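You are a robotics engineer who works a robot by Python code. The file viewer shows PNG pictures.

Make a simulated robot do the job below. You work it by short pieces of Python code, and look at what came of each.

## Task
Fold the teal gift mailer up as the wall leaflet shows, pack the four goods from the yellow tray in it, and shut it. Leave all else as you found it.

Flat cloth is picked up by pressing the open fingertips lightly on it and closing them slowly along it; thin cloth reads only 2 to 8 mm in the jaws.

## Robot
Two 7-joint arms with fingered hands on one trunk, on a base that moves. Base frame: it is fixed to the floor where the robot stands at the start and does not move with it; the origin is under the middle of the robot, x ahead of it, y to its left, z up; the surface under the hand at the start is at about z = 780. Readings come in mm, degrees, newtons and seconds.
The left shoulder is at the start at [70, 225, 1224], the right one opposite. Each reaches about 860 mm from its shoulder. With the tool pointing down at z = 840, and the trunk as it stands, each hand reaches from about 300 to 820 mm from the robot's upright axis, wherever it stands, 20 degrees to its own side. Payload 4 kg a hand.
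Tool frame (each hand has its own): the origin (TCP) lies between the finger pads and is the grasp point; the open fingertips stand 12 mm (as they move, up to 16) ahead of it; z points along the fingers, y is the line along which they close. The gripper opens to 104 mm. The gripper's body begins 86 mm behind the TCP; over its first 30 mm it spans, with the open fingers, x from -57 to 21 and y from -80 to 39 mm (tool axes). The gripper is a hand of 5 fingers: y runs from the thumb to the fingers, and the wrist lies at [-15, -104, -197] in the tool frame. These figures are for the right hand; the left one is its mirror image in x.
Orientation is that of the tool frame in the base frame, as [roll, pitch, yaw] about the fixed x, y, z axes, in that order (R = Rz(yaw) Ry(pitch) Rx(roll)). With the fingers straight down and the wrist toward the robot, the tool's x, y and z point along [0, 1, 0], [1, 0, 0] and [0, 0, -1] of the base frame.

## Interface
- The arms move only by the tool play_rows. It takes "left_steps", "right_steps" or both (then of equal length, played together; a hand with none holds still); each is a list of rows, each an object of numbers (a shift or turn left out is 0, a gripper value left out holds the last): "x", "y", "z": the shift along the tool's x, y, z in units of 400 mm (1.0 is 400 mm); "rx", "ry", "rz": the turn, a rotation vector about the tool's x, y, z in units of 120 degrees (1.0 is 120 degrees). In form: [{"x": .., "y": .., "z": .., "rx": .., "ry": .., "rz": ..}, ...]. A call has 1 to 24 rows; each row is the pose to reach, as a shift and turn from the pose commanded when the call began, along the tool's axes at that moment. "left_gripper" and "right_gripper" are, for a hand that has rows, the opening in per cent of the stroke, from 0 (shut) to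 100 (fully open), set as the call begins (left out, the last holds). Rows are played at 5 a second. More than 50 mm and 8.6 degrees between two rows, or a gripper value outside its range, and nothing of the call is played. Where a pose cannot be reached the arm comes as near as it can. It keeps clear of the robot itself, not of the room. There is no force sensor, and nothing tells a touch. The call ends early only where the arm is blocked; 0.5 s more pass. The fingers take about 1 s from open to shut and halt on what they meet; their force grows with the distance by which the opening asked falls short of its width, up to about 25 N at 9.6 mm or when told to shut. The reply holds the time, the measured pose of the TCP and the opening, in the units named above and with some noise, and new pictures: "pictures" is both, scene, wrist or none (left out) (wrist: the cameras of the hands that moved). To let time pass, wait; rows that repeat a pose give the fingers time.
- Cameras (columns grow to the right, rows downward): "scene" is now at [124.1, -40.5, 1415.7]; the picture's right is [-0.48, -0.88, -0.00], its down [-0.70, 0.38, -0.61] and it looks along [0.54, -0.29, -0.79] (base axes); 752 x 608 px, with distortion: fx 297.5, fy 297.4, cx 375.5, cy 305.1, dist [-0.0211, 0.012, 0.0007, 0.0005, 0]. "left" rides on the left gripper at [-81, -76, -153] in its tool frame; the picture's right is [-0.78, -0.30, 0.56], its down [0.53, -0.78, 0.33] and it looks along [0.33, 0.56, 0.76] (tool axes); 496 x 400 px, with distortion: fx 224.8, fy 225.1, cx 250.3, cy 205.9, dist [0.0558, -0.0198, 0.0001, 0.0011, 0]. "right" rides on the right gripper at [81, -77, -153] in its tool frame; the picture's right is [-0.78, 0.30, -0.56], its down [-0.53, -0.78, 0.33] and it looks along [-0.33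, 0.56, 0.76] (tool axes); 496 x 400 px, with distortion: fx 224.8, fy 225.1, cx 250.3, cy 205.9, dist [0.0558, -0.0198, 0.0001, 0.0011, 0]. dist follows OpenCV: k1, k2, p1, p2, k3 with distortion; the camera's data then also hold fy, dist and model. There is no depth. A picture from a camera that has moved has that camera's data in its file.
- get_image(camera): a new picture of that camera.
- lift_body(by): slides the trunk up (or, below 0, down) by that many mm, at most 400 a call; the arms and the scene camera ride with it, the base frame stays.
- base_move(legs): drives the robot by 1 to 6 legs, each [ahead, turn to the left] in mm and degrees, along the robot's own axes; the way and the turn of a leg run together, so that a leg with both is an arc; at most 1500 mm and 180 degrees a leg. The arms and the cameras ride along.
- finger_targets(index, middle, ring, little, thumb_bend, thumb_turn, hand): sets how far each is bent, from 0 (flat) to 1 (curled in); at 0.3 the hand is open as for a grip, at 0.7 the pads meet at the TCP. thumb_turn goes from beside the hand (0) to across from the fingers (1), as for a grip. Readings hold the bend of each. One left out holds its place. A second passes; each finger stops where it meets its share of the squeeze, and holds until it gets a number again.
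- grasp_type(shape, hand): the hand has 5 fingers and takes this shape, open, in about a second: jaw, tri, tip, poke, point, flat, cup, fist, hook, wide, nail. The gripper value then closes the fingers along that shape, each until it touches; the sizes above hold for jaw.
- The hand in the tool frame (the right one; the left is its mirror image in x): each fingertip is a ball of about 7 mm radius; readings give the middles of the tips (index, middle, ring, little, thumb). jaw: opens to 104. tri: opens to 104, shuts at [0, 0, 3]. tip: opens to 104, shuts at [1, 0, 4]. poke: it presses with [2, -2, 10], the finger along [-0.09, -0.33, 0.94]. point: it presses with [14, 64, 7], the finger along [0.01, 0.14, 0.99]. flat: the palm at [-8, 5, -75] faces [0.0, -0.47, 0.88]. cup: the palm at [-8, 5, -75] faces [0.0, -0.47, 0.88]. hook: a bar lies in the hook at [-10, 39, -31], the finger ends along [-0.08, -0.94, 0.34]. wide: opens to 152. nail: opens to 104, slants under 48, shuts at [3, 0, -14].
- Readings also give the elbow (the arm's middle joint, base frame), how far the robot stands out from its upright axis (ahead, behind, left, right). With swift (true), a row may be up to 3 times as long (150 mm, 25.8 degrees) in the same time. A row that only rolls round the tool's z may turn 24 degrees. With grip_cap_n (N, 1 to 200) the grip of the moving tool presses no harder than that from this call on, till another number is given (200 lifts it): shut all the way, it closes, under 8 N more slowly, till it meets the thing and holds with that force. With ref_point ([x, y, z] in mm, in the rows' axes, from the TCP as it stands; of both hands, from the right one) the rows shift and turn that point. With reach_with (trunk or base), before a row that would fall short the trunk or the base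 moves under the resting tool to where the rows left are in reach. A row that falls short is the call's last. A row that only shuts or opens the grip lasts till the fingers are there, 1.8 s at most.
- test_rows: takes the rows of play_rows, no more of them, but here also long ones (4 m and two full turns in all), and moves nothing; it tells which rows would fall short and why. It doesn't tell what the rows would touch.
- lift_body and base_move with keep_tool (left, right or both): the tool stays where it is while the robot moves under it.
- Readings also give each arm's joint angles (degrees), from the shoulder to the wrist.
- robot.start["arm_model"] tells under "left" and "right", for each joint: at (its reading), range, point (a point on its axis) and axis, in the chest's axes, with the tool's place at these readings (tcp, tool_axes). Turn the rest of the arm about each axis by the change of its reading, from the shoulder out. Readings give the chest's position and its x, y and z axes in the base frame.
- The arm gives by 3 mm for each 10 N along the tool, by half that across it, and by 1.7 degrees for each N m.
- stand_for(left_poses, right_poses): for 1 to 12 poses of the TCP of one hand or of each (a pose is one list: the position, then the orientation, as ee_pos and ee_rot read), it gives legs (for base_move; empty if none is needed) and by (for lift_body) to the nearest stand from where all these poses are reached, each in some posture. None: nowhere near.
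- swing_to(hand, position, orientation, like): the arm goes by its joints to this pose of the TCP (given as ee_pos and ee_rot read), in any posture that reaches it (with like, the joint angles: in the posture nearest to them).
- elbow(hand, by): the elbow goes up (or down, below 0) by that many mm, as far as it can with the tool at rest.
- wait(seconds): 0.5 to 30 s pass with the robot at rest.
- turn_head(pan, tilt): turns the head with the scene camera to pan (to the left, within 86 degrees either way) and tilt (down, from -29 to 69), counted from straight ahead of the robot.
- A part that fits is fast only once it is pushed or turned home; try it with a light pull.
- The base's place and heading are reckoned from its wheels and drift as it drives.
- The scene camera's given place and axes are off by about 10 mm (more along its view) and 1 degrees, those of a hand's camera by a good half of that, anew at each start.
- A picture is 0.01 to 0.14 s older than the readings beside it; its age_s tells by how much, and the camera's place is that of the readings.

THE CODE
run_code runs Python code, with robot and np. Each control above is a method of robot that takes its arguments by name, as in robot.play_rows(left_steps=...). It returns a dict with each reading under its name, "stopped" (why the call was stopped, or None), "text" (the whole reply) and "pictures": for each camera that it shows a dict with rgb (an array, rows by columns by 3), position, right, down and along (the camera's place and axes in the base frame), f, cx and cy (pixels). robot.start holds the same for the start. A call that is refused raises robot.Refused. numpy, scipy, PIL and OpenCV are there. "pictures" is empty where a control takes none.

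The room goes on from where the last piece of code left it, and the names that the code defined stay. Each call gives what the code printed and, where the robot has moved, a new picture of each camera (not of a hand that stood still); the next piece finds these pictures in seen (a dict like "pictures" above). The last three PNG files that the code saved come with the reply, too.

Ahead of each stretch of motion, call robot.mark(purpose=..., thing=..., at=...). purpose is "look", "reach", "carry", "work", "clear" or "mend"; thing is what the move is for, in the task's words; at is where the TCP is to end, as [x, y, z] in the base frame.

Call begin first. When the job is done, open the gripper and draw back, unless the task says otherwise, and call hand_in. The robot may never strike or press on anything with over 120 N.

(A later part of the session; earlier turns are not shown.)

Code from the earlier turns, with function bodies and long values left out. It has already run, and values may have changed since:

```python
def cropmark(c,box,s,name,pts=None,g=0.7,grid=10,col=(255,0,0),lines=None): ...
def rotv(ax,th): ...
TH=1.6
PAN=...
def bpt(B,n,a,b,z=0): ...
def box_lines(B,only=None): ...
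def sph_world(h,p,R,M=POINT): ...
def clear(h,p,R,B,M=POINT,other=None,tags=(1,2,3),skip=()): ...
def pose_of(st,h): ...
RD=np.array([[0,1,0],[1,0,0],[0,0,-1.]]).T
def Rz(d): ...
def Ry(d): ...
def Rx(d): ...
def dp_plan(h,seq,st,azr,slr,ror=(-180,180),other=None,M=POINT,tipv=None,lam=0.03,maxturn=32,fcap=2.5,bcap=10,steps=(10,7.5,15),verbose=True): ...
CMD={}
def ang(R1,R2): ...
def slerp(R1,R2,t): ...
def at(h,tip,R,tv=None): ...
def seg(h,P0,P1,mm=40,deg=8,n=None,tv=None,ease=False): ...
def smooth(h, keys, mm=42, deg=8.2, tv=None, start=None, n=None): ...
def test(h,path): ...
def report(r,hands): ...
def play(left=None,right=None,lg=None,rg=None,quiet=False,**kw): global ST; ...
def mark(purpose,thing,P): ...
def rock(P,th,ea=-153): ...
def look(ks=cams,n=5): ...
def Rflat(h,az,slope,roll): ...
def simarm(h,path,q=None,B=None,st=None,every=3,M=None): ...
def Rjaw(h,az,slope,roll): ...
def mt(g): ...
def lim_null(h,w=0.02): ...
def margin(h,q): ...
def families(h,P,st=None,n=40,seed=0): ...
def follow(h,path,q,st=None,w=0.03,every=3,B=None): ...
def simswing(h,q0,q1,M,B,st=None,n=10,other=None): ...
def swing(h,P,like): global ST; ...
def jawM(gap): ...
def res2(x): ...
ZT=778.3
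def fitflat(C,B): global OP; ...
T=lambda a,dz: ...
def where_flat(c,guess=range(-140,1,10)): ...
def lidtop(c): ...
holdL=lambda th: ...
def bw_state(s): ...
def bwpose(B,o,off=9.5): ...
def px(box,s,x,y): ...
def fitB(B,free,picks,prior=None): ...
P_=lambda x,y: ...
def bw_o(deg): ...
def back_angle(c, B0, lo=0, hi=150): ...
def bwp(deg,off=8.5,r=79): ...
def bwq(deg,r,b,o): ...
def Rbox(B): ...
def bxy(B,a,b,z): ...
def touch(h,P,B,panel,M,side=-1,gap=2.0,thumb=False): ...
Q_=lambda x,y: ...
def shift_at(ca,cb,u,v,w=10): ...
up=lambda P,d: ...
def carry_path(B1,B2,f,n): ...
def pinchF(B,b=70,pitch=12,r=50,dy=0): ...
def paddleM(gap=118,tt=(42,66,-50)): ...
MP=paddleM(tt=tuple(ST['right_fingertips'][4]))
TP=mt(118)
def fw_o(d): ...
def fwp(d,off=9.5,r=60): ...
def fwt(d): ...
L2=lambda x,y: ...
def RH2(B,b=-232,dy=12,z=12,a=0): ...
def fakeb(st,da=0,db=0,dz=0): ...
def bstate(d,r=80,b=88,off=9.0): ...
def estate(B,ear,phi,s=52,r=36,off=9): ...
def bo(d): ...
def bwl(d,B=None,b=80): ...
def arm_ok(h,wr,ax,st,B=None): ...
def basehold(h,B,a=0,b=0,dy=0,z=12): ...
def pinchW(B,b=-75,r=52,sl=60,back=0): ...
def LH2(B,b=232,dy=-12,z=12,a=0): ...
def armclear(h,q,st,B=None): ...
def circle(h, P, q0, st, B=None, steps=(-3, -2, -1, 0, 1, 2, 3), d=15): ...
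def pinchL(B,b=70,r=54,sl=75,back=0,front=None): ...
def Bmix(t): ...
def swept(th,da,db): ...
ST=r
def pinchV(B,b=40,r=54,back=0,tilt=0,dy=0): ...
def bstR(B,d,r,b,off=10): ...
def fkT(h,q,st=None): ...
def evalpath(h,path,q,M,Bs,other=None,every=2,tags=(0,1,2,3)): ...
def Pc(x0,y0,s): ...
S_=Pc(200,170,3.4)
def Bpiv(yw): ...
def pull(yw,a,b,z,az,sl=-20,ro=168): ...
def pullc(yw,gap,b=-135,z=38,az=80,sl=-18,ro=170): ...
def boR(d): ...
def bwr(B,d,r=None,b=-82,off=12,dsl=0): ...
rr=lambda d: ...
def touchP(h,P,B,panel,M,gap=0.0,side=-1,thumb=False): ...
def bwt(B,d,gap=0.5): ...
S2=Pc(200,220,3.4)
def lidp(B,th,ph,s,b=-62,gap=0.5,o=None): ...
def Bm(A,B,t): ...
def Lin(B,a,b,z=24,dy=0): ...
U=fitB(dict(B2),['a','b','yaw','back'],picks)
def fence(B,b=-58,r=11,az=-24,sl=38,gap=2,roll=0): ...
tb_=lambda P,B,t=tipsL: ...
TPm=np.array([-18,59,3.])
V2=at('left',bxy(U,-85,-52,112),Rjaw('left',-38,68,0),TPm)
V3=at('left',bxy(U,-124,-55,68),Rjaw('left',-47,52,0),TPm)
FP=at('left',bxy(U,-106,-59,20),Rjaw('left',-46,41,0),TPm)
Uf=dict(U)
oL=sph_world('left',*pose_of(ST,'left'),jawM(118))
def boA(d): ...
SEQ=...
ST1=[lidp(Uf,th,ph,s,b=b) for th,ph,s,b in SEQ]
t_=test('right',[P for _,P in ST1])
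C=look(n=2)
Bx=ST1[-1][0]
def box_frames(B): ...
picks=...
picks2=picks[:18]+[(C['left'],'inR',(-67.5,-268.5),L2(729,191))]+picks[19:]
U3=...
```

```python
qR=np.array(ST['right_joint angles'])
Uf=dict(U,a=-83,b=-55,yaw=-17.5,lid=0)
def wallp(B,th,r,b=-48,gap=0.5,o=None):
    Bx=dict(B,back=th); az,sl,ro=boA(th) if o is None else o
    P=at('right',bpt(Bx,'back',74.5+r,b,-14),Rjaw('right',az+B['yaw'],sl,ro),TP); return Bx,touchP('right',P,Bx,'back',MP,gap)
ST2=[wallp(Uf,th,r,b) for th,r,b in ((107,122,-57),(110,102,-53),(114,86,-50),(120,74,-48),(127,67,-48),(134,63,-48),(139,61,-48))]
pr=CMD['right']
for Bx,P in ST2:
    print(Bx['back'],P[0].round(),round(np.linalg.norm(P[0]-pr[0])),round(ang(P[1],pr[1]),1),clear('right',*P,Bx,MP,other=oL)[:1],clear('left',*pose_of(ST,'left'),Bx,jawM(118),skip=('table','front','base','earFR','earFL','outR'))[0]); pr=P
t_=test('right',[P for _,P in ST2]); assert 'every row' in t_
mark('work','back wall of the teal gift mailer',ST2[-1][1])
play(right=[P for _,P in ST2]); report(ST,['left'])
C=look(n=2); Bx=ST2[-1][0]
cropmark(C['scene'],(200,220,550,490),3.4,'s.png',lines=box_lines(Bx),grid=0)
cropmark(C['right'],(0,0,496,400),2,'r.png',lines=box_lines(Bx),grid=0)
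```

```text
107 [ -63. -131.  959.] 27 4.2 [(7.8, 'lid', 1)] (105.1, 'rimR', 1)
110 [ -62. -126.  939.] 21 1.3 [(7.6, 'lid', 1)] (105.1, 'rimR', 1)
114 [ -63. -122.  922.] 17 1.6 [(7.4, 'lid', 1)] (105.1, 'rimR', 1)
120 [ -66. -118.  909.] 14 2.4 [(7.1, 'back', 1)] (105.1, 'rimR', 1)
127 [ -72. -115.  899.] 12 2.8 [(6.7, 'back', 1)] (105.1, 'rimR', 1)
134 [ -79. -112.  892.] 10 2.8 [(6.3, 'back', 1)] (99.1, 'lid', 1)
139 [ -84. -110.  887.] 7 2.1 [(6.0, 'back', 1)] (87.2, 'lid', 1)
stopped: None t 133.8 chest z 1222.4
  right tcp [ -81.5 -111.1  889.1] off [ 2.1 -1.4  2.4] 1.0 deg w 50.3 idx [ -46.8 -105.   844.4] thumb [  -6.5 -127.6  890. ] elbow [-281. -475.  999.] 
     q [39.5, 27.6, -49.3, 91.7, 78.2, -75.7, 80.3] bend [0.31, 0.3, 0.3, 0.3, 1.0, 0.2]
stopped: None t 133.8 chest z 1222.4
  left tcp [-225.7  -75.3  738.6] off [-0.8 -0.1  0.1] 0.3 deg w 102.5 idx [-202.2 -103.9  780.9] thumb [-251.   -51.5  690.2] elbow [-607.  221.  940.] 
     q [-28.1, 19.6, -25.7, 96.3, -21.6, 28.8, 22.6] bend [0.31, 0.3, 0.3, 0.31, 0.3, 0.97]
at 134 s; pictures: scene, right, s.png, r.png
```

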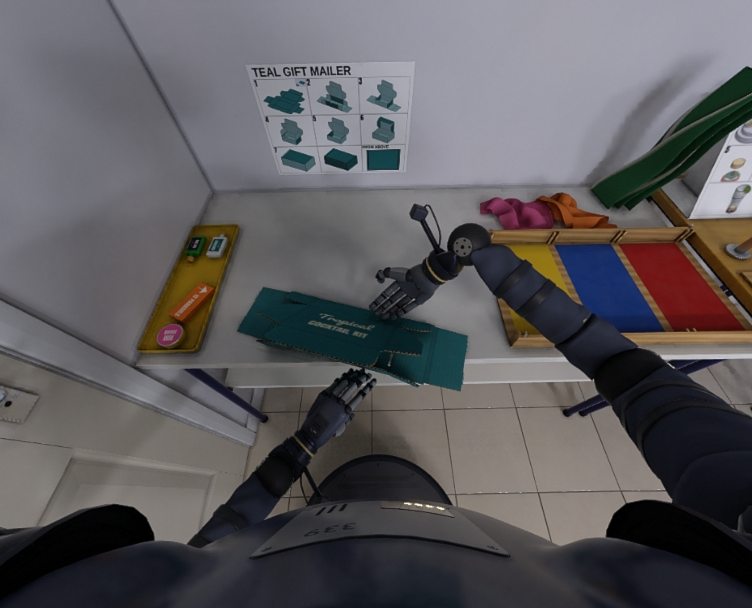

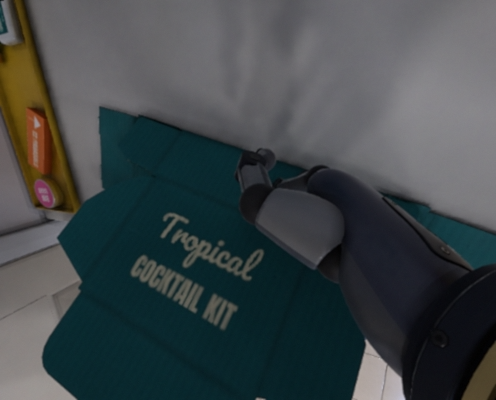

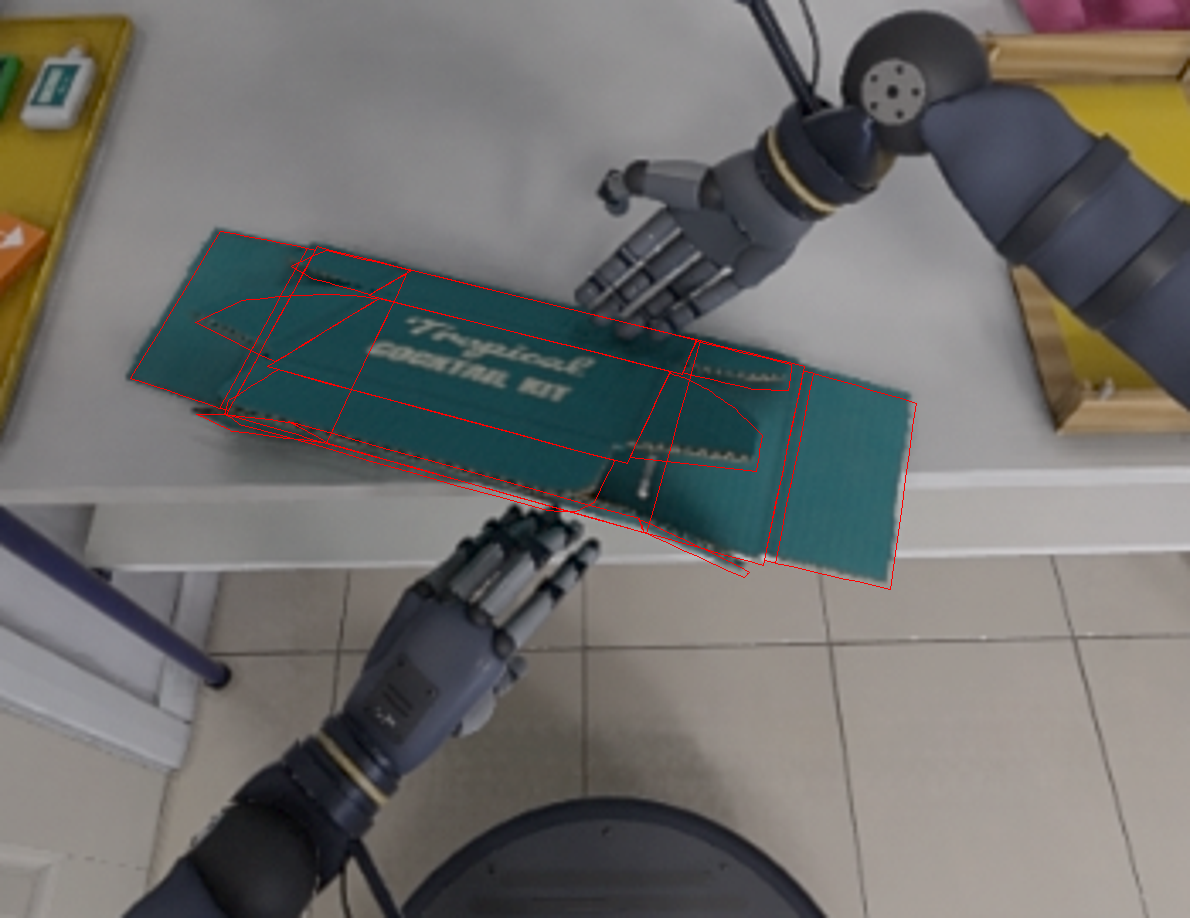

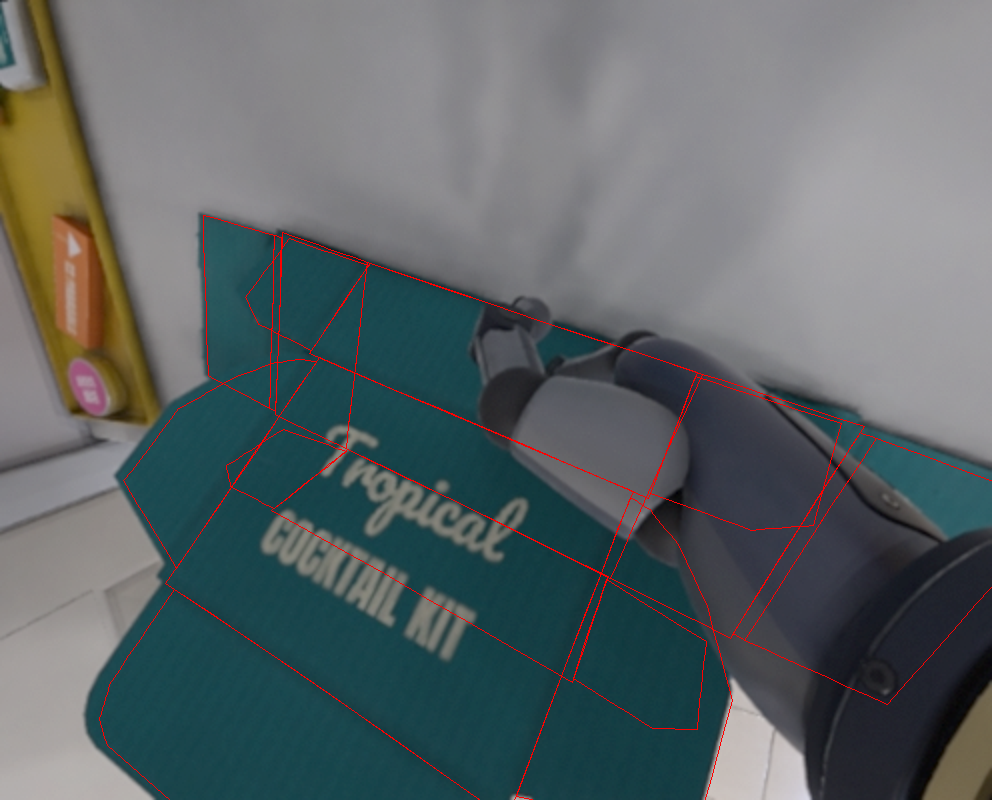

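```python
Uf=dict(U,a=-81,b=-54,yaw=-16.8,lid=0)
ST3=[wallp(Uf,th,r,b) for th,r,b in ((143,61,-48),(146,61,-48),(134,58,-50),(118,55,-52),(102,54,-56),(88,55,-62),(77,58,-70),(67,62,-78),(57,66,-88))]
pr=CMD['right']
for Bx,P in ST3:
    print(Bx['back'],round(np.linalg.norm(P[0]-pr[0])),round(ang(P[1],pr[1]),1),clear('right',*P,Bx,MP,other=oL)[:1],end=' | '); pr=P
```

```text
143 5 2.2 [(5.8, 'back', 1)] | 146 5 1.5 [(5.7, 'back', 1)] | 134 20 5.6 [(6.3, 'back', 1)] | 118 23 6.4 [(7.2, 'back', 1)] | 102 22 6.9 [(7.9, 'back', 1)] | 88 20 7.2 [(7.2, 'back', 1)] | 77 19 7.5 [(6.4, 'back', 1)] | 67 17 7.4 [(5.8, 'earBR', 1)] | 57 19 8.9 [(2.1, 'earBR', 2)] |
at 134 s; pictures: none, as the robot has not moved
```

```python
ST3[-1]=wallp(Uf,57,64,-88,o=(117,-15,157))
mark('work','back wall of the teal gift mailer',ST3[1][1])
play(right=[P for _,P in ST3[:2]])
Cmax=look(['scene','right'],n=1)
mark('clear','back wall of the teal gift mailer',ST3[-1][1])
play(right=[P for _,P in ST3[2:]])
C=look(n=4); ba=back_angle(C['scene'],Uf,40,100); print(ba); Bx=dict(Uf,back=ba[0])
cropmark(Cmax['right'],(0,0,496,400),2,'r.png',lines=box_lines(dict(Uf,back=144)),grid=0)
cropmark(C['scene'],(200,170,550,440),3.4,'s.png',lines=box_lines(Bx),grid=0)
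```

```text
stopped: None t 134.6 chest z 1222.8
  right tcp [ -86.2 -107.6  885. ] off [ 2.8 -3.6  4.4] 1.4 deg w 49.4 idx [ -49.9 -104.   841.4] thumb [ -11.  -120.9  888.3] elbow [-278. -475.  998.] 
     q [40.3, 27.3, -51.3, 93.8, 73.8, -76.0, 83.1] bend [0.31, 0.3, 0.31, 0.29, 1.0, 0.2]
stopped: None t 136.6 chest z 1221.9
  right tcp [   1.7 -195.4  880.6] off [ 0.1 -0.7  0.9] 0.3 deg w 49.4 idx [  26.  -175.6  833.2] thumb [  61.3 -226.8  844.6] elbow [-316. -471.  971.] 
     q [30.7, 25.5, -31.0, 63.4, 108.0, -72.3, 64.6] bend [0.31, 0.3, 0.28, 0.3, 1.0, 0.21]
(np.float64(63.0), np.float64(1.27))
at 137 s; pictures: scene, right, r.png, s.png
```

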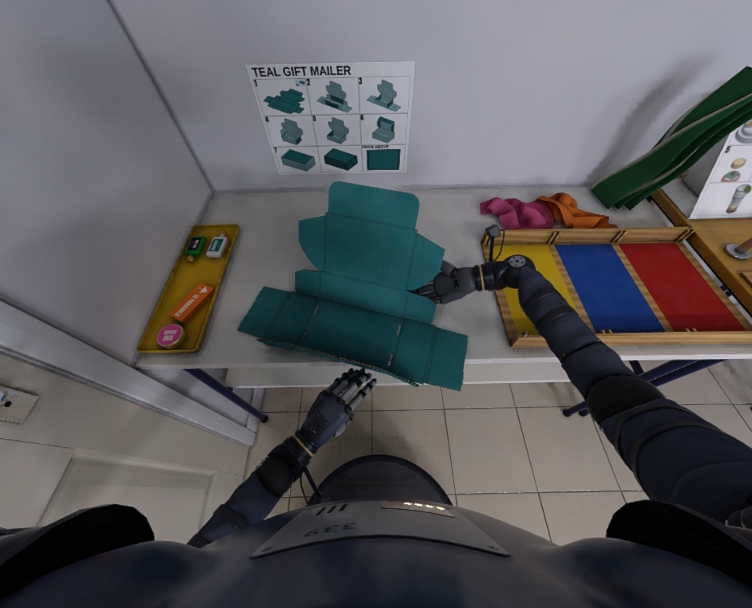

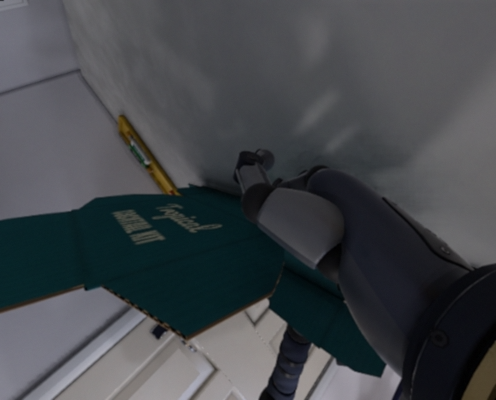

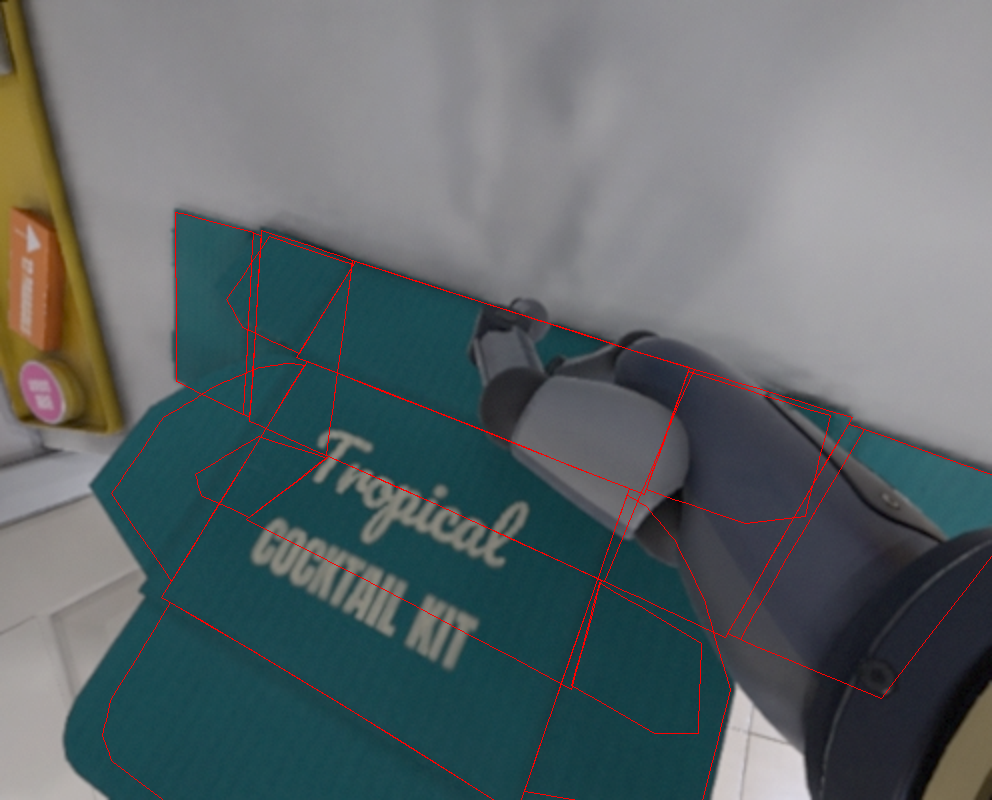

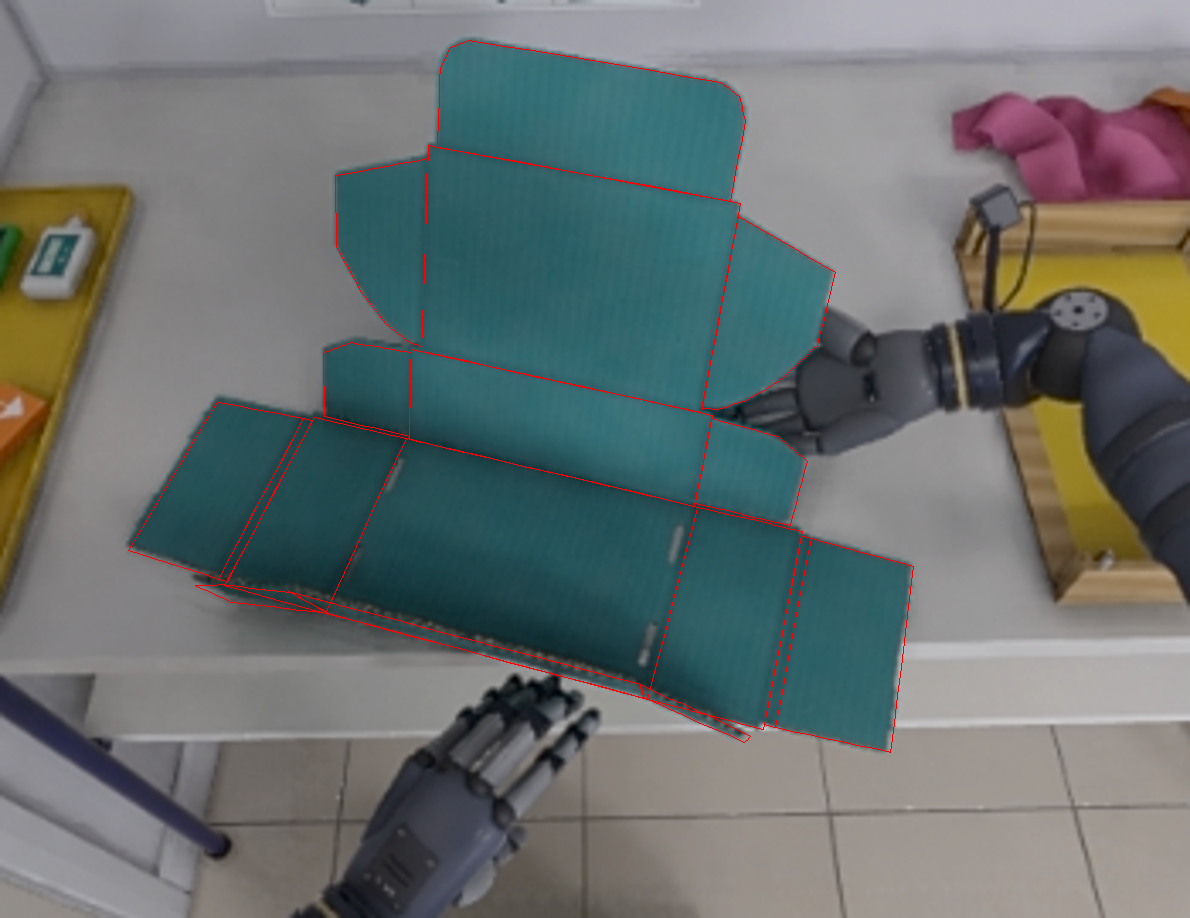

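```python
picks=[(C['scene'],'inR',(67.5,-268.5),S_(911,565)),(C['scene'],'inR',(-67.5,-268.5),S_(888,750)),(C['scene'],'inL',(-67.5,268.5),S_(127,547)),(C['scene'],'inL',(67.5,268.5),S_(217,398)),
(C['scene'],'dustR',(265,-168),S_(834,271)),(C['scene'],'dustL',(265,168),S_(335,173)),(C['scene'],'earBL',(131,180),S_(322,350)),(C['scene'],'earBR',(131,-180),S_(806,461)),(C['scene'],'earFR',(-131,-180),S_(747,735)),(C['scene'],'earFL',(-131,180),S_(194,578))]
U=fitB(dict(Uf,back=63),['a','b','yaw','back','front'],picks)
def estate(B,ear,phi,s=50,r=34,off=9,defl=True):
    wall='front' if ear[3]=='F' else 'back'
    d=0.33*max(0.5*phi,min(25,phi*2))*np.cos(np.radians(phi))*r/s if defl else 0
    Bx=dict(B,**{ear:phi,wall:B[wall]+d}); sa=-1 if ear[3]=='F' else 1; sb=1 if ear[4]=='L' else -1
    return Bx,bpt(Bx,ear,sa*(74.5+r),sb*(110.5+s),-off)
HB=basehold('left',U,2,12,0,14); oL=sph_world('left',*HB,jawM(90))
PH=(0,25,50,75,100,120,135); G=90; MG=jawM(G); TH0=np.array([0,-G/2,3.])
print('earBR'); dp_plan('right',[estate(U,'earBR',p) for p in PH],ST,(50,130),(7.5,60),(60,151),other=oL,M=MG,tipv=mt(G))
print('earFR'); dp_plan('right',[estate(dict(U,earBR=67),'earFR',p,r=36) for p in PH],ST,(30,110),(7.5,60),(45,136),other=oL,M=MG,tipv=TH0)
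```

```text
{'a': -78.8, 'b': -52.6, 'yaw': -17.1, 'back': 63.2, 'front': 76.2, 'earFR': -8.9, 'earFL': -8.0, 'earBR': 0, 'lid': 0} res [0.3 0.4 0.5 0.2 0.1 0.1 0.2 0.4 0.6 0.6]
earBR
cost 0.3
   [ 80.   22.5 120. ] finger 2.5 body 31.7 arm 70 sw 60 [ -32. -235.  805.]
   [ 80.   22.5 120. ] finger 7.5 body 41.8 arm 81 sw 80 [ -54. -227.  815.]
   [ 80.   22.5 120. ] finger 7.5 body 49.5 arm 78 sw 80 [ -67. -213.  823.]
   [ 80.   22.5 120. ] finger 6.4 body 55.5 arm 74 sw 80 [ -73. -193.  829.]
   [ 80.   22.5 120. ] finger 4.8 body 59.6 arm 71 sw 80 [ -67. -172.  833.]
   [ 80.   22.5 120. ] finger 4.1 body 53.4 arm 70 sw 80 [ -55. -157.  834.]
   [ 80.  30. 120.] finger 2.6 body 48.0 arm 60 sw 80 [ -43. -149.  831.]
earFR
cost 0.0
   [50.  22.5 45. ] finger 8.2 body 22.2 arm 40 sw 40 [-214. -179.  812.]
   [50.  22.5 45. ] finger 14.5 body 32.8 arm 62 sw 50 [-190. -185.  817.]
   [50.  22.5 45. ] finger 17.2 body 41.1 arm 71 sw 50 [-169. -181.  820.]
   [50.  22.5 45. ] finger 16.3 body 43.4 arm 71 sw 50 [-153. -168.  824.]
   [50.  22.5 45. ] finger 10.2 body 37.5 arm 70 sw 50 [-145. -148.  828.]
   [50.  22.5 45. ] finger 6.9 body 28.5 arm 65 sw 50 [-147. -129.  830.]
   [50.  22.5 45. ] finger 3.4 body 20.1 arm 58 sw 60 [-152. -115.  829.]
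at 137 s; pictures: none, as the robot has not moved
```

```python
qL=np.array(ST['left_joint angles']); qR=np.array(ST['right_joint angles'])
def basehold(h,B,a=0,b=0,dy=0,z=7): return (bxy(B,a,b,z),Rz(B['yaw']+dy)@RD@Rx(-2.2))
def earp(h,B,ear,phi,o,M,thumb,s=50,r=34,gap=1.0,G=90):
    Bx,tp=estate(B,ear,phi,s,r); sg=1 if h=='right' else -1
    P=at(h,tp,Rjaw(h,B['yaw']+sg*o[0],o[1],o[2]),np.array([0,-G/2,3.]) if thumb else mt(G))
    return Bx,touch(h,P,Bx,ear,M,gap=gap,thumb=thumb)
PHS=(0,18,38,58,78,96,112,124,134)
def ear_rows(h,B,ear,G=90,**k):
    th=ear[3]=='F'; o=(80,27,72) if th else (97,26,113)
    return [earp(h,B,ear,p+B.get(ear,0)*(p==0),o,jawM(G),th,r=35 if th else 34,gap=np.interp(p,[0,10,90],[6,0.5,1.5]),G=G,**k) for p in PHS]
HB=basehold('left',U,2,12); oL=sph_world('left',HB[0]+[0,0,8],HB[1],jawM(90))
EBR=ear_rows('right',U,'earBR'); EFR=ear_rows('right',dict(U,earBR=67),'earFR')
for E in (EBR,EFR):
    for Bx,P in E: print(P[0].round(),clear('right',*P,Bx,MG,other=oL,tags=(0,1,2,3)))
    print()
print([clear('left',HB[0]+[0,0,8],HB[1],Bx,MG,tags=(0,1,2,3),skip=('table','base'))[0] for Bx in (EBR[-1][0],EFR[-1][0])])
```

```text
[ -62. -222.  829.] [(-1.9, 'table', 0), (6.2, 'earBR', 1), (14.1, 'outR', 0)]
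[ -82. -216.  839.] [(1.3, 'earBR', 0), (6.9, 'outR', 0), (7.1, 'rimR', 0)]
[ -94. -210.  845.] [(1.5, 'earBR', 0), (12.2, 'outR', 0), (12.2, 'rimR', 0)]
[-104. -198.  850.] [(1.8, 'earBR', 0), (17.9, 'outR', 0), (19.0, 'rimR', 0)]
[-109. -184.  856.] [(2.0, 'earBR', 0), (23.2, 'outR', 0), (24.8, 'table', 0)]
[-107. -168.  860.] [(2.2, 'earBR', 0), (27.4, 'outR', 0), (29.0, 'table', 0)]
[-100. -154.  862.] [(2.2, 'earBR', 0), (29.6, 'outR', 0), (31.2, 'table', 0)]
[ -91. -144.  862.] [(2.2, 'earBR', 0), (29.4, 'outR', 0), (31.0, 'table', 0)]
[ -82. -136.  860.] [(2.2, 'earBR', 0), (27.5, 'base', 0), (27.5, 'outR', 0)]

[-186. -189.  821.] [(6.7, 'earFR', 1), (16.6, 'inR', 0), (16.6, 'rimR', 0)]
[-156. -201.  828.] [(1.3, 'earFR', 0), (22.7, 'earBR', 0), (24.1, 'inR', 0)]
[-140. -201.  831.] [(1.5, 'earFR', 0), (11.0, 'earBR', 0), (26.8, 'inR', 0)]
[-124. -195.  834.] [(-0.8, 'earBR', 0), (1.8, 'earFR', 0), (29.6, 'outR', 0)]
[-112. -184.  837.] [(-7.4, 'earBR', 0), (2.0, 'earFR', 0), (32.4, 'outR', 0)]
[-106. -169.  840.] [(-6.1, 'earBR', 0), (2.2, 'earFR', 0), (35.5, 'outR', 0)]
[-105. -155.  842.] [(-7.6, 'earBR', 1), (2.2, 'earFR', 0), (34.3, 'front', 1)]
[-108. -143.  843.] [(-9.1, 'earBR', 1), (2.2, 'earFR', 0), (31.3, 'front', 1)]
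[-111. -134.  843.] [(-10.1, 'earBR', 1), (2.2, 'earFR', 0), (27.7, 'front', 1)]

[(19.6, 'back', 1), (18.0, 'back', 1)]
at 137 s; pictures: none, as the robot has not moved
```

```python
def ear_rows(h,B,ear,G=90,oF=(64,26,52),oB=(97,26,113),**k):
    th=ear[3]=='F'; o=oF if th else oB
    return [earp(h,B,ear,p+B.get(ear,0)*(p==0),o,jawM(G),th,r=34 if th else np.interp(p,[0,60],[44,35]),gap=np.interp(p,[0,10,90],[6,0.5,1.5]),G=G,**k) for p in PHS]
EBR=ear_rows('right',U,'earBR'); EFR=ear_rows('right',dict(U,earBR=67),'earFR')
for E in (EBR,EFR): print([clear('right',*P,Bx,MG,other=oL,tags=(0,1,2,3))[:2] for Bx,P in E]); print()
def sh(P,B,a=0,b=0,z=0): return (P[0]+Rbox(B)@np.array([a,b,z],float),P[1])
B0=EBR[0][1]; Ra=(CMD['right'][0]+Rbox(U)@np.array([0,-60,-8]),slerp(CMD['right'][1],B0[1],0.35)); Rb=sh(B0,U,4,-42,10)
p1=smooth('right',[Ra,Rb],tv=mt(90)); print(len(p1),[clear('right',*P,U,MP,tags=(0,1,2,3))[0] for P in p1]); print(clear('right',*Rb,U,MG,tags=(0,1,2,3)))
q=evalpath('right',p1,qR,MP,[U],every=3)
p2=seg('right',Rb,B0,n=2); q,w=follow('right',p2+[P for _,P in EBR[1:]],q,every=4)
HBu=(HB[0]+[0,0,30],HB[1])
pL=smooth('left',[FP,V3,at('left',bxy(U,-80,-35,116),Rjaw('left',-34,70,0),TPm),(HB[0]+[-18,4,102],slerp(HB[1],V2[1],0.2)),HBu],tv=TPm,mm=44)
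q=evalpath('left',pL,qL,jawM(104),[U],every=3); print([clear('left',*P,U,jawM(104),tags=(0,1,2,3))[0] for P in pL]); print(test('left',pL))
```

```text
[[(6.7, 'earBR', 0), (7.1, 'table', 0)], [(1.3, 'earBR', 0), (14.0, 'outR', 0)], [(1.5, 'earBR', 0), (16.2, 'outR', 0)], [(1.8, 'earBR', 0), (19.0, 'outR', 0)], [(2.0, 'earBR', 0), (24.1, 'outR', 0)], [(2.2, 'earBR', 0), (28.3, 'outR', 0)], [(2.2, 'earBR', 0), (30.6, 'outR', 0)], [(2.2, 'earBR', 0), (30.3, 'outR', 0)], [(2.2, 'earBR', 0), (27.8, 'back', 1)]]

[[(6.7, 'earFR', 0), (32.5, 'outR', 0)], [(1.3, 'earFR', 0), (26.3, 'outR', 0)], [(1.6, 'earFR', 0), (29.0, 'outR', 0)], [(1.8, 'earFR', 0), (16.3, 'earBR', 0)], [(2.0, 'earBR', 0), (2.0, 'earFR', 0)], [(0.3, 'earBR', 0), (2.2, 'earFR', 0)], [(-3.6, 'earBR', 0), (2.2, 'earFR', 0)], [(-5.8, 'earBR', 0), (2.2, 'earFR', 0)], [(-1.5, 'earBR', 0), (2.2, 'earFR', 0)]]

9 [(12.3, 'earBR', 0), (13.5, 'table', 1), (12.3, 'table', 1), (11.8, 'table', 1), (10.8, 'table', 0), (10.4, 'table', 0), (10.5, 'table', 0), (11.2, 'table', 0), (12.1, 'table', 0)]
[(16.4, 'earBR', 0), (17.1, 'table', 0), (34.4, 'inR', 0)]
   0 [ 29.  28. -30.  68. 106. -70.  64.] err 0.0 elbow [-327. -484.  971.] (46, 'rackF')
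   3 [ 19.  38. -26.  86.  94. -57.  63.] err 0.0 elbow [-382. -532.  977.] (69, 'rackF')
   6 [  8.  45. -26. 103.  72. -40.  70.] err 0.0 elbow [-435. -560.  985.] (77, 'rackF')
   8 [ -0.  44. -24. 111.  50. -34.  78.] err 0.0 elbow [-468. -556.  978.] (84, 'rackF')
n 9 margin 33 hand (10.4, 'table', 0) 5
   0 [  1.  40. -25. 110.  45. -36.  79.] err 0.0 elbow [-463. -538.  963.] (81, 'rackF')
   4 [ -6.  33. -24. 119.  33. -42.  85.] err 0.0 elbow [-496. -508.  941.] (76, 'torso')
   8 [ -2.  23. -27. 118.  24. -49.  87.] err 0.0 elbow [-475. -456.  915.] (54, 'torso')
   9 [ -0.  22. -28. 116.  24. -49.  87.] err 0.0 elbow [-466. -448.  912.] (51, 'torso')
   0 [-30.  27. -28. 105. -22.  22.  27.] err 0.0 elbow [-608.  261.  955.] (43, 'torso')
   3 [-24.  45. -39. 139. -17. -29.  35.] err 0.0 elbow [-558.  342.  994.] (34, 'torso')
   6 [  4.  34. -42. 137.   6. -69.  31.] err 0.0 elbow [-438.  290.  943.] (53, 'handle')
   9 [ 18.  24. -42. 118.  11. -78.  33.] err 0.0 elbow [-366.  239.  936.] (65, 'torso')
   10 [ 17.  24. -44. 113.   9. -75.  34.] err 0.0 elbow [-371.  235.  932.] (63, 'torso')
n 11 margin -1 hand (13.6, 'front', 0) 7
[(21.0, 'front', 0), (25.5, 'front', 0), (26.3, 'front', 0), (26.8, 'front', 0), (30.5, 'front', 0), (38.4, 'front', 0), (32.0, 'front', 0), (13.6, 'front', 0), (29.6, 'front', 0), (24.6, 'front', 1), (20.5, 'front', 1)]
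every row is in reach
at 137 s; pictures: scene
```

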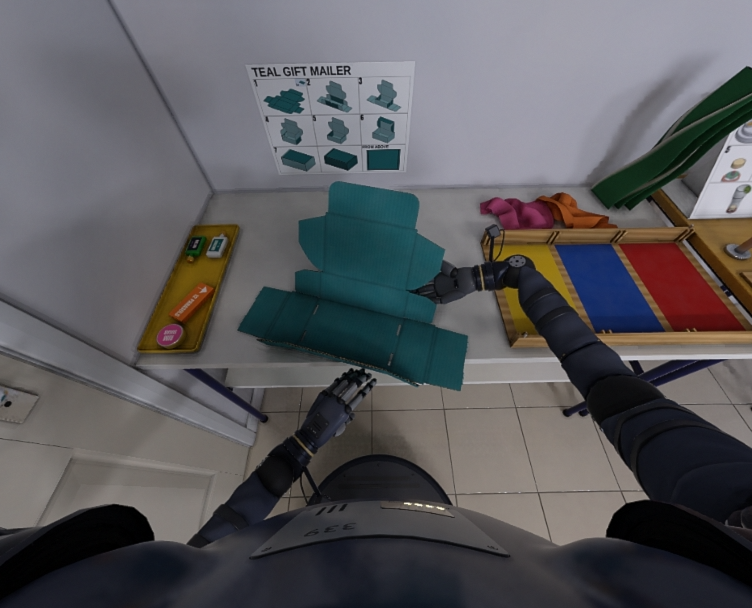

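```python
Ra=(CMD['right'][0]+Rbox(U)@np.array([2,-75,-8]),slerp(CMD['right'][1],B0[1],0.4)); p1=smooth('right',[Ra,Rb],tv=mt(90),n=10)
print([round(float(tb_(P,U,np.array([[-11,59,4.]]))[0,1])) for P in p1],min(clear('right',*P,U,MP,tags=(0,1,2,3))[0] for P in p1))
pL2=pL[6:]+[(HB[0]+[0,0,12],HB[1]),(HB[0]+[0,0,5],HB[1]),HB]
mark('reach','back right ear of the teal gift mailer',B0)
play(left=pL[:6],right=p1[:6],quiet=True)
play(left=pL2,right=p1[6:]+seg('right',Rb,B0,n=4,ease=True),lg=50,rg=73)
print(ST['right_fingertips'],ST['right_shape'],ST['left_fingertips'])
C=look(n=3)
cropmark(C['scene'],(200,170,550,440),3.4,'s.png',lines=box_lines(U),grid=0)
```

```text
[-110, -139, -161, -175, -181, -187, -192, -197, -201, -203] (11.4, 'table', 0)
stopped: None t 140.5 chest z 1223.8
  left tcp [-72.6 -42.8 794.6] off [ 0.8 -1.1  9.3] 0.9 deg w 75.9 idx [-31.3 -61.9 791.2] thumb [-117.9  -28.5  790.9] elbow [-384.  220.  923.] 
     q [14.2, 21.4, -41.3, 110.0, 7.4, -71.8, 30.8] bend [0.41, 0.41, 0.4, 0.41, 0.41, 0.99]
  right tcp [ -56.8 -223.6  838.9] off [ 0.7 -0.7  0.9] 0.2 deg w 78.8 idx [ -14.3 -233.8  827. ] thumb [ -96.4 -205.5  854.1] elbow [-456. -522.  948.] 
     q [1.8, 35.9, -26.4, 109.1, 41.1, -37.2, 80.8] bend [0.4, 0.41, 0.41, 0.44, 0.39, 0.99]
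[[6.1, 44.8, 3.0], [-11.4, 43.9, 4.5], [-28.4, 45.7, -0.1], [-42.2, 42.7, -13.1], [0.6, -46.0, 3.0]] jaw [[-5.9, 45.0, 4.5], [11.2, 45.4, 4.4], [27.7, 46.5, 0.5], [42.1, 47.1, -13.9], [0.3, -47.6, 2.5]]
at 140 s; pictures: scene, right, left, s.png
```

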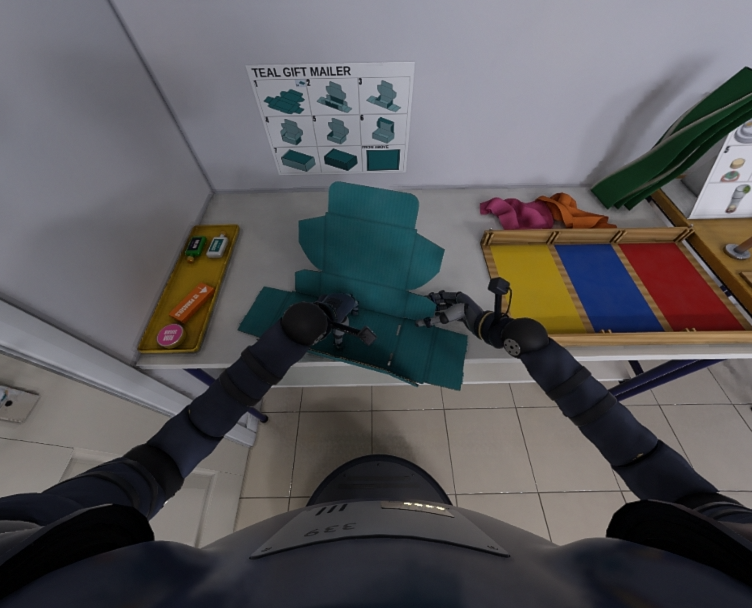

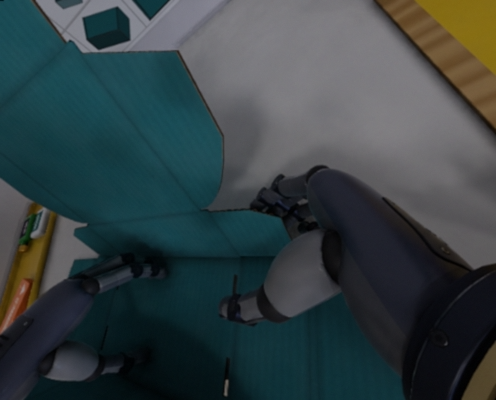

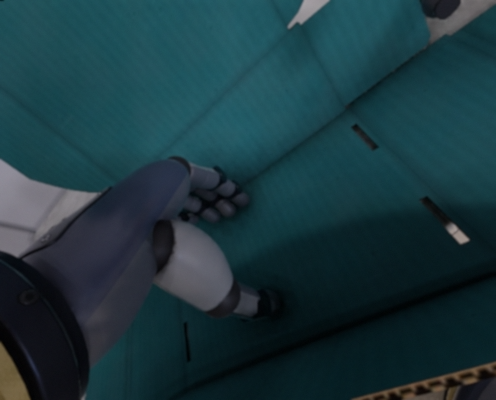

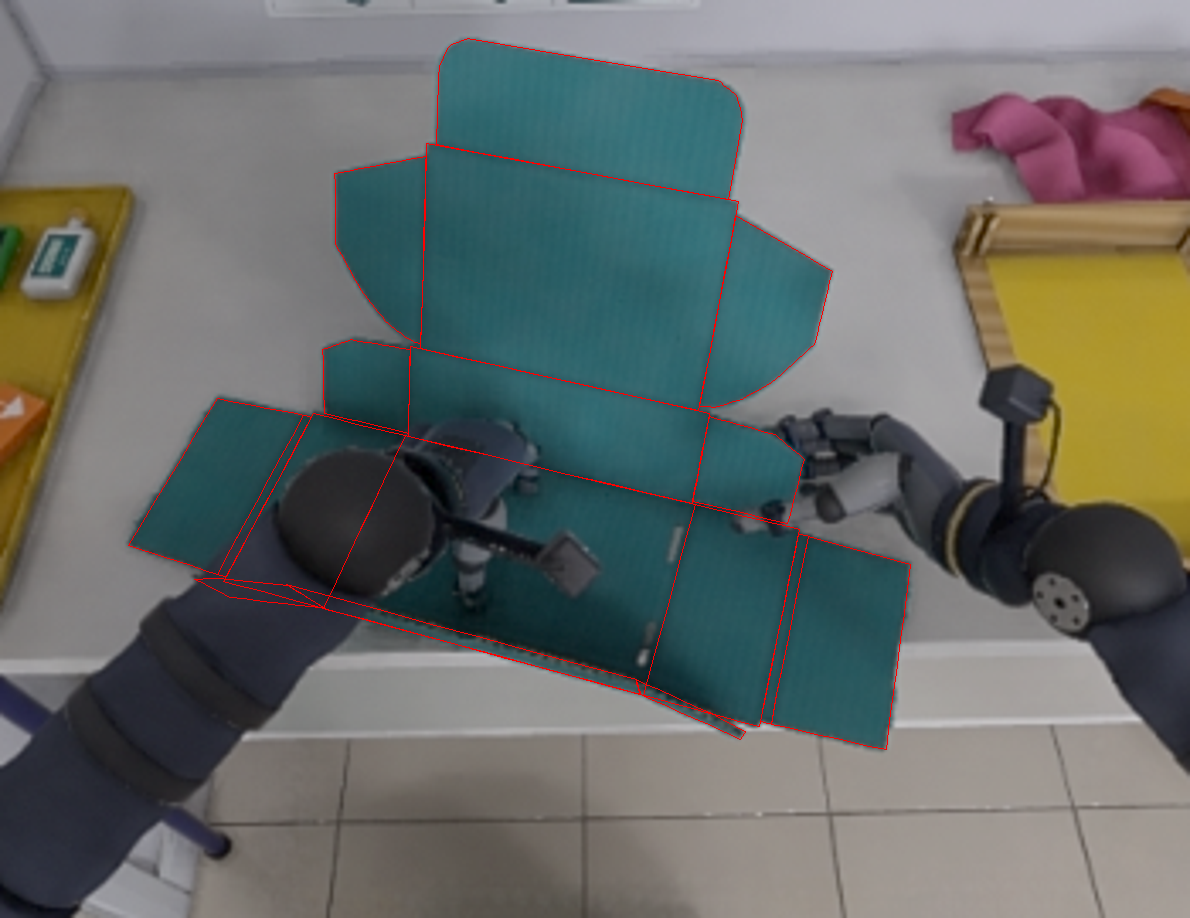

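```python
mark('work','back right ear of the teal gift mailer',EBR[-1][1])
play(right=[P for _,P in EBR[1:]])
C=look(n=3); Bx=EBR[-1][0]; print(Bx)
cropmark(C['scene'],(290,230,490,410),5,'s.png',lines=box_lines(Bx),grid=0)
cropmark(C['left'],(0,0,496,400),2,'l.png',lines=box_lines(Bx),grid=0)
```

```text
stopped: None t 143.3 chest z 1223.7
  right tcp [ -81.4 -137.   861.4] off [-0.2 -0.5  0.6] 0.3 deg w 78.1 idx [ -38.8 -147.1  849.6] thumb [-121.1 -119.1  876.6] elbow [-463. -456.  918.] 
     q [0.7, 22.9, -29.3, 115.8, 23.4, -48.1, 88.0] bend [0.41, 0.41, 0.41, 0.44, 0.39, 0.99]
{'a': -78.8, 'b': -52.6, 'yaw': -17.1, 'back': np.float64(52.4487724004061), 'front': 76.2, 'earFR': -8.9, 'earFL': -8.0, 'earBR': 134, 'lid': 0}
at 143 s; pictures: scene, right, s.png, l.png
```

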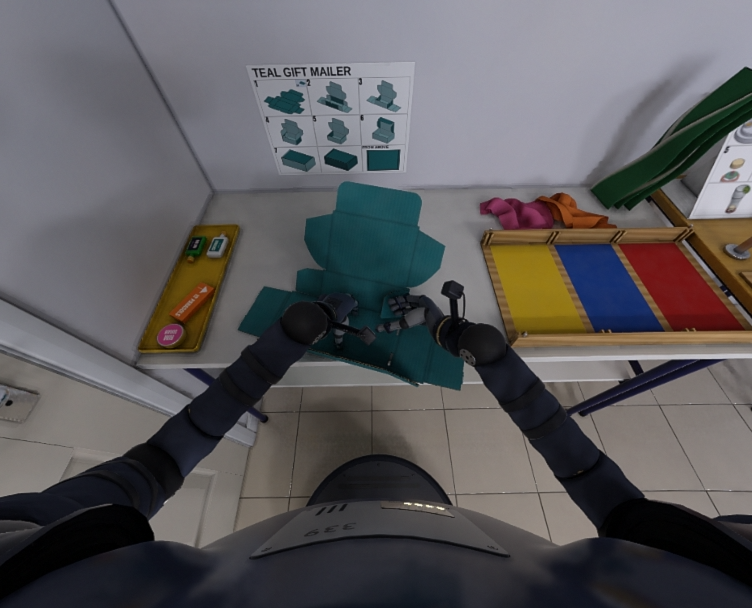

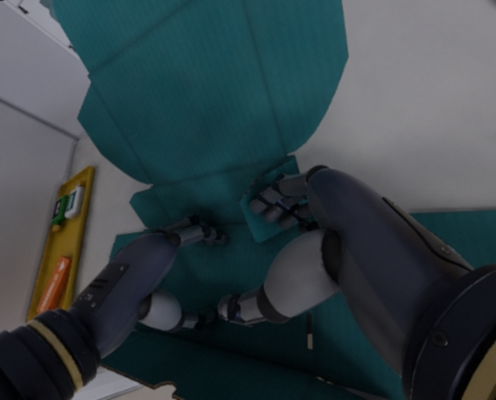

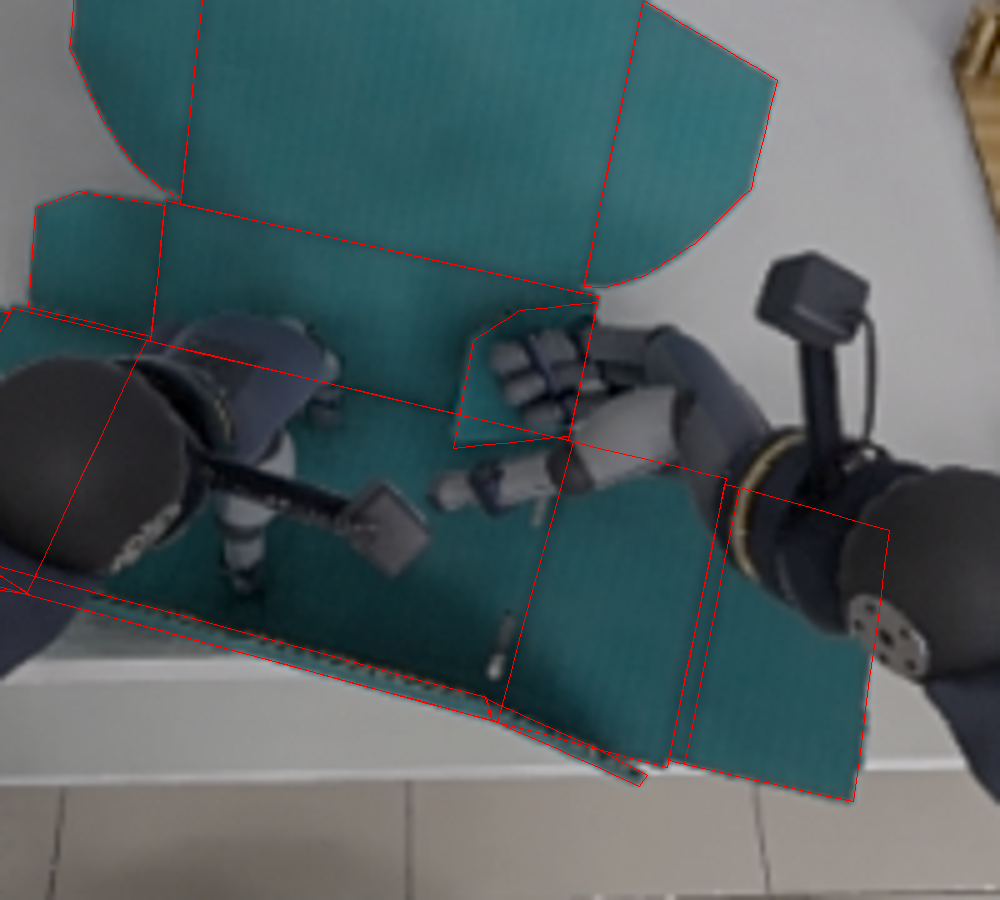

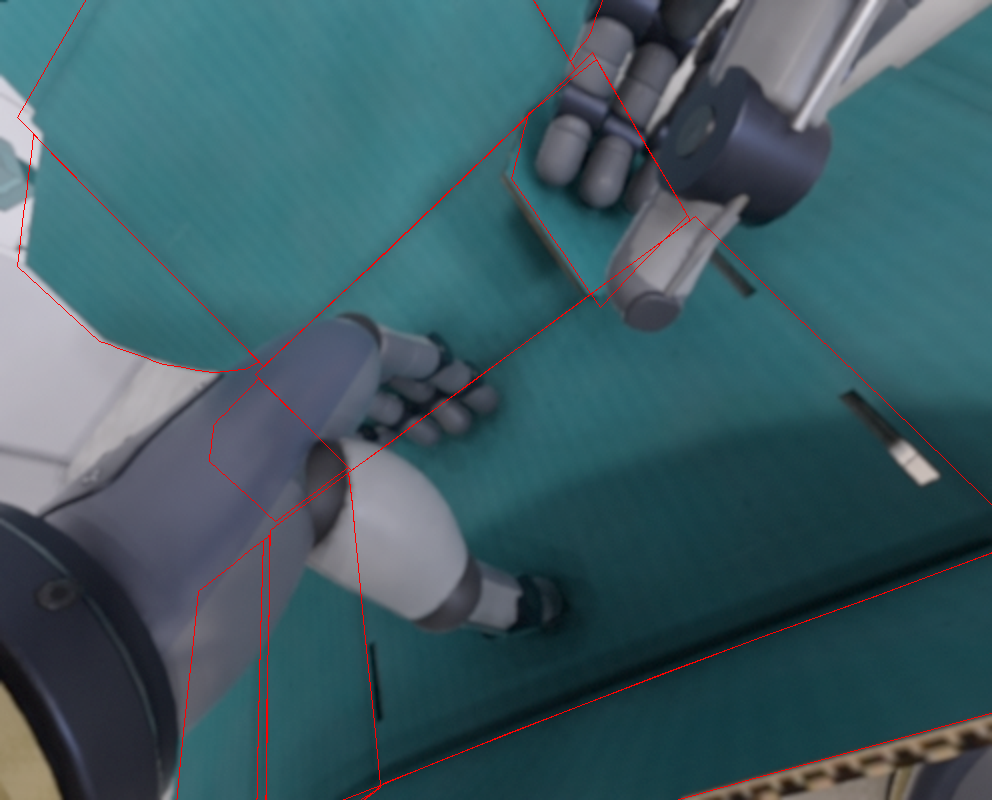

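```python
qR=np.array(ST['right_joint angles'])
ex=[earp('right',U,'earBR',p,(97,26,113),MG,False,r=33,gap=1.5)[1] for p in (142,149)]
F0_=EFR[0][1]; UE=dict(U,earBR=76)
def thp(B,a,b,z,R): return at('right',bxy(B,a,b,z),R,TH0)
RB=ex[-1][1]
K=[sh(EBR[5][1],U,6,-6,0),thp(U,-38,-165,84,slerp(RB,F0_[1],0.15)),thp(U,-88,-204,52,slerp(RB,F0_[1],0.7)),sh(F0_,U,-7,-20,3),F0_]
pt=smooth('right',K,start=ex[-1],tv=TH0,mm=40)
q=evalpath('right',ex+pt,qR,MG,[dict(UE,earBR=150)],other=oL,every=4); print([clear('right',*P,UE,MG,other=oL,tags=(0,1,2,3))[0] for P in pt])
follow('right',[P for _,P in EFR],q,every=4); print(test('right',ex+pt+[P for _,P in EFR]))
```

```text
0 [  2.  22. -30. 114.  23. -48.  88.] err 0.0 elbow [-459. -447.  914.] (51, 'torso')
   4 [-12.  35. -22. 122.  26. -36.  84.] err 0.0 elbow [-526. -517.  951.] (80, 'torso')
   8 [-37.  24. -12. 122.  -2.  -3.  71.] err 0.0 elbow [-653. -462.  970.] (56, 'torso')
   11 [-38.   8. -14. 113. -14.  15.  56.] err 0.0 elbow [-672. -373.  955.] (-4, 'torso')
n 12 margin 20 hand (-6.7, 'earBR', 1) 1
[(-8.6, 'earBR', 1), (-3.8, 'earBR', 0), (27.3, 'inR', 0), (29.5, 'inR', 0), (31.6, 'earFR', 0), (21.9, 'earFR', 0), (18.5, 'earFR', 0), (11.0, 'earFR', 0), (9.1, 'earFR', 0), (7.3, 'earFR', 0)]
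   0 [-38.   8. -14. 113. -13.  15.  55.] err 0.0 elbow [-672. -374.  955.] (-4, 'torso')
   4 [-26.   9. -16. 111. -11.   6.  57.] err 0.0 elbow [-608. -380.  921.] (13, 'torso')
   8 [-25.   2. -19. 110. -13.   4.  52.] err 0.0 elbow [-607. -337.  917.] (-30, 'torso')
every row is in reach
at 143 s; pictures: scene
```

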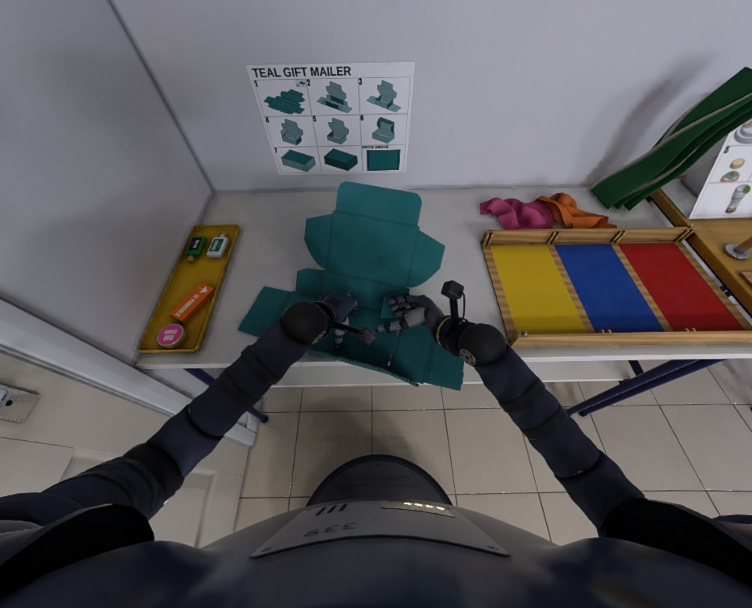

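```python
K=[sh(EBR[5][1],U,6,-6,0),thp(U,-38,-168,84,slerp(RB,F0_[1],0.15)),thp(U,-92,-210,52,slerp(RB,F0_[1],0.7)),sh(F0_,U,-9,-21,3),F0_]
pt=smooth('right',K,start=ex[-1],tv=TH0,mm=40)
play(right=ex,quiet=True); Cx=look(['left'],n=1)
mark('reach','front right ear of the teal gift mailer',F0_)
play(right=pt)
C=look(n=3); Bx=dict(U,earBR=76)
cropmark(Cx['left'],(200,0,420,200),3.5,'x.png',lines=box_lines(estate(U,'earBR',149,r=33)[0]),grid=0)
cropmark(C['scene'],(290,170,510,410),4.2,'s.png',lines=box_lines(Bx),grid=0)
cropmark(C['right'],(0,0,496,400),2,'r.png',lines=box_lines(Bx),grid=0)
```

```text
stopped: None t 146.7 chest z 1223.1
  right tcp [-192.5 -190.4  831.1] off [ 0.6 -0.7 -1.3] 0.3 deg w 78.1 idx [-157.7 -197.8  858.3] thumb [-225.8 -172.5  804.6] elbow [-669. -377.  958.] 
     q [-38.3, 8.5, -13.9, 113.1, -12.4, 15.2, 54.6] bend [0.41, 0.41, 0.41, 0.44, 0.39, 0.99]
at 147 s; pictures: scene, right, x.png, s.png, r.png
```

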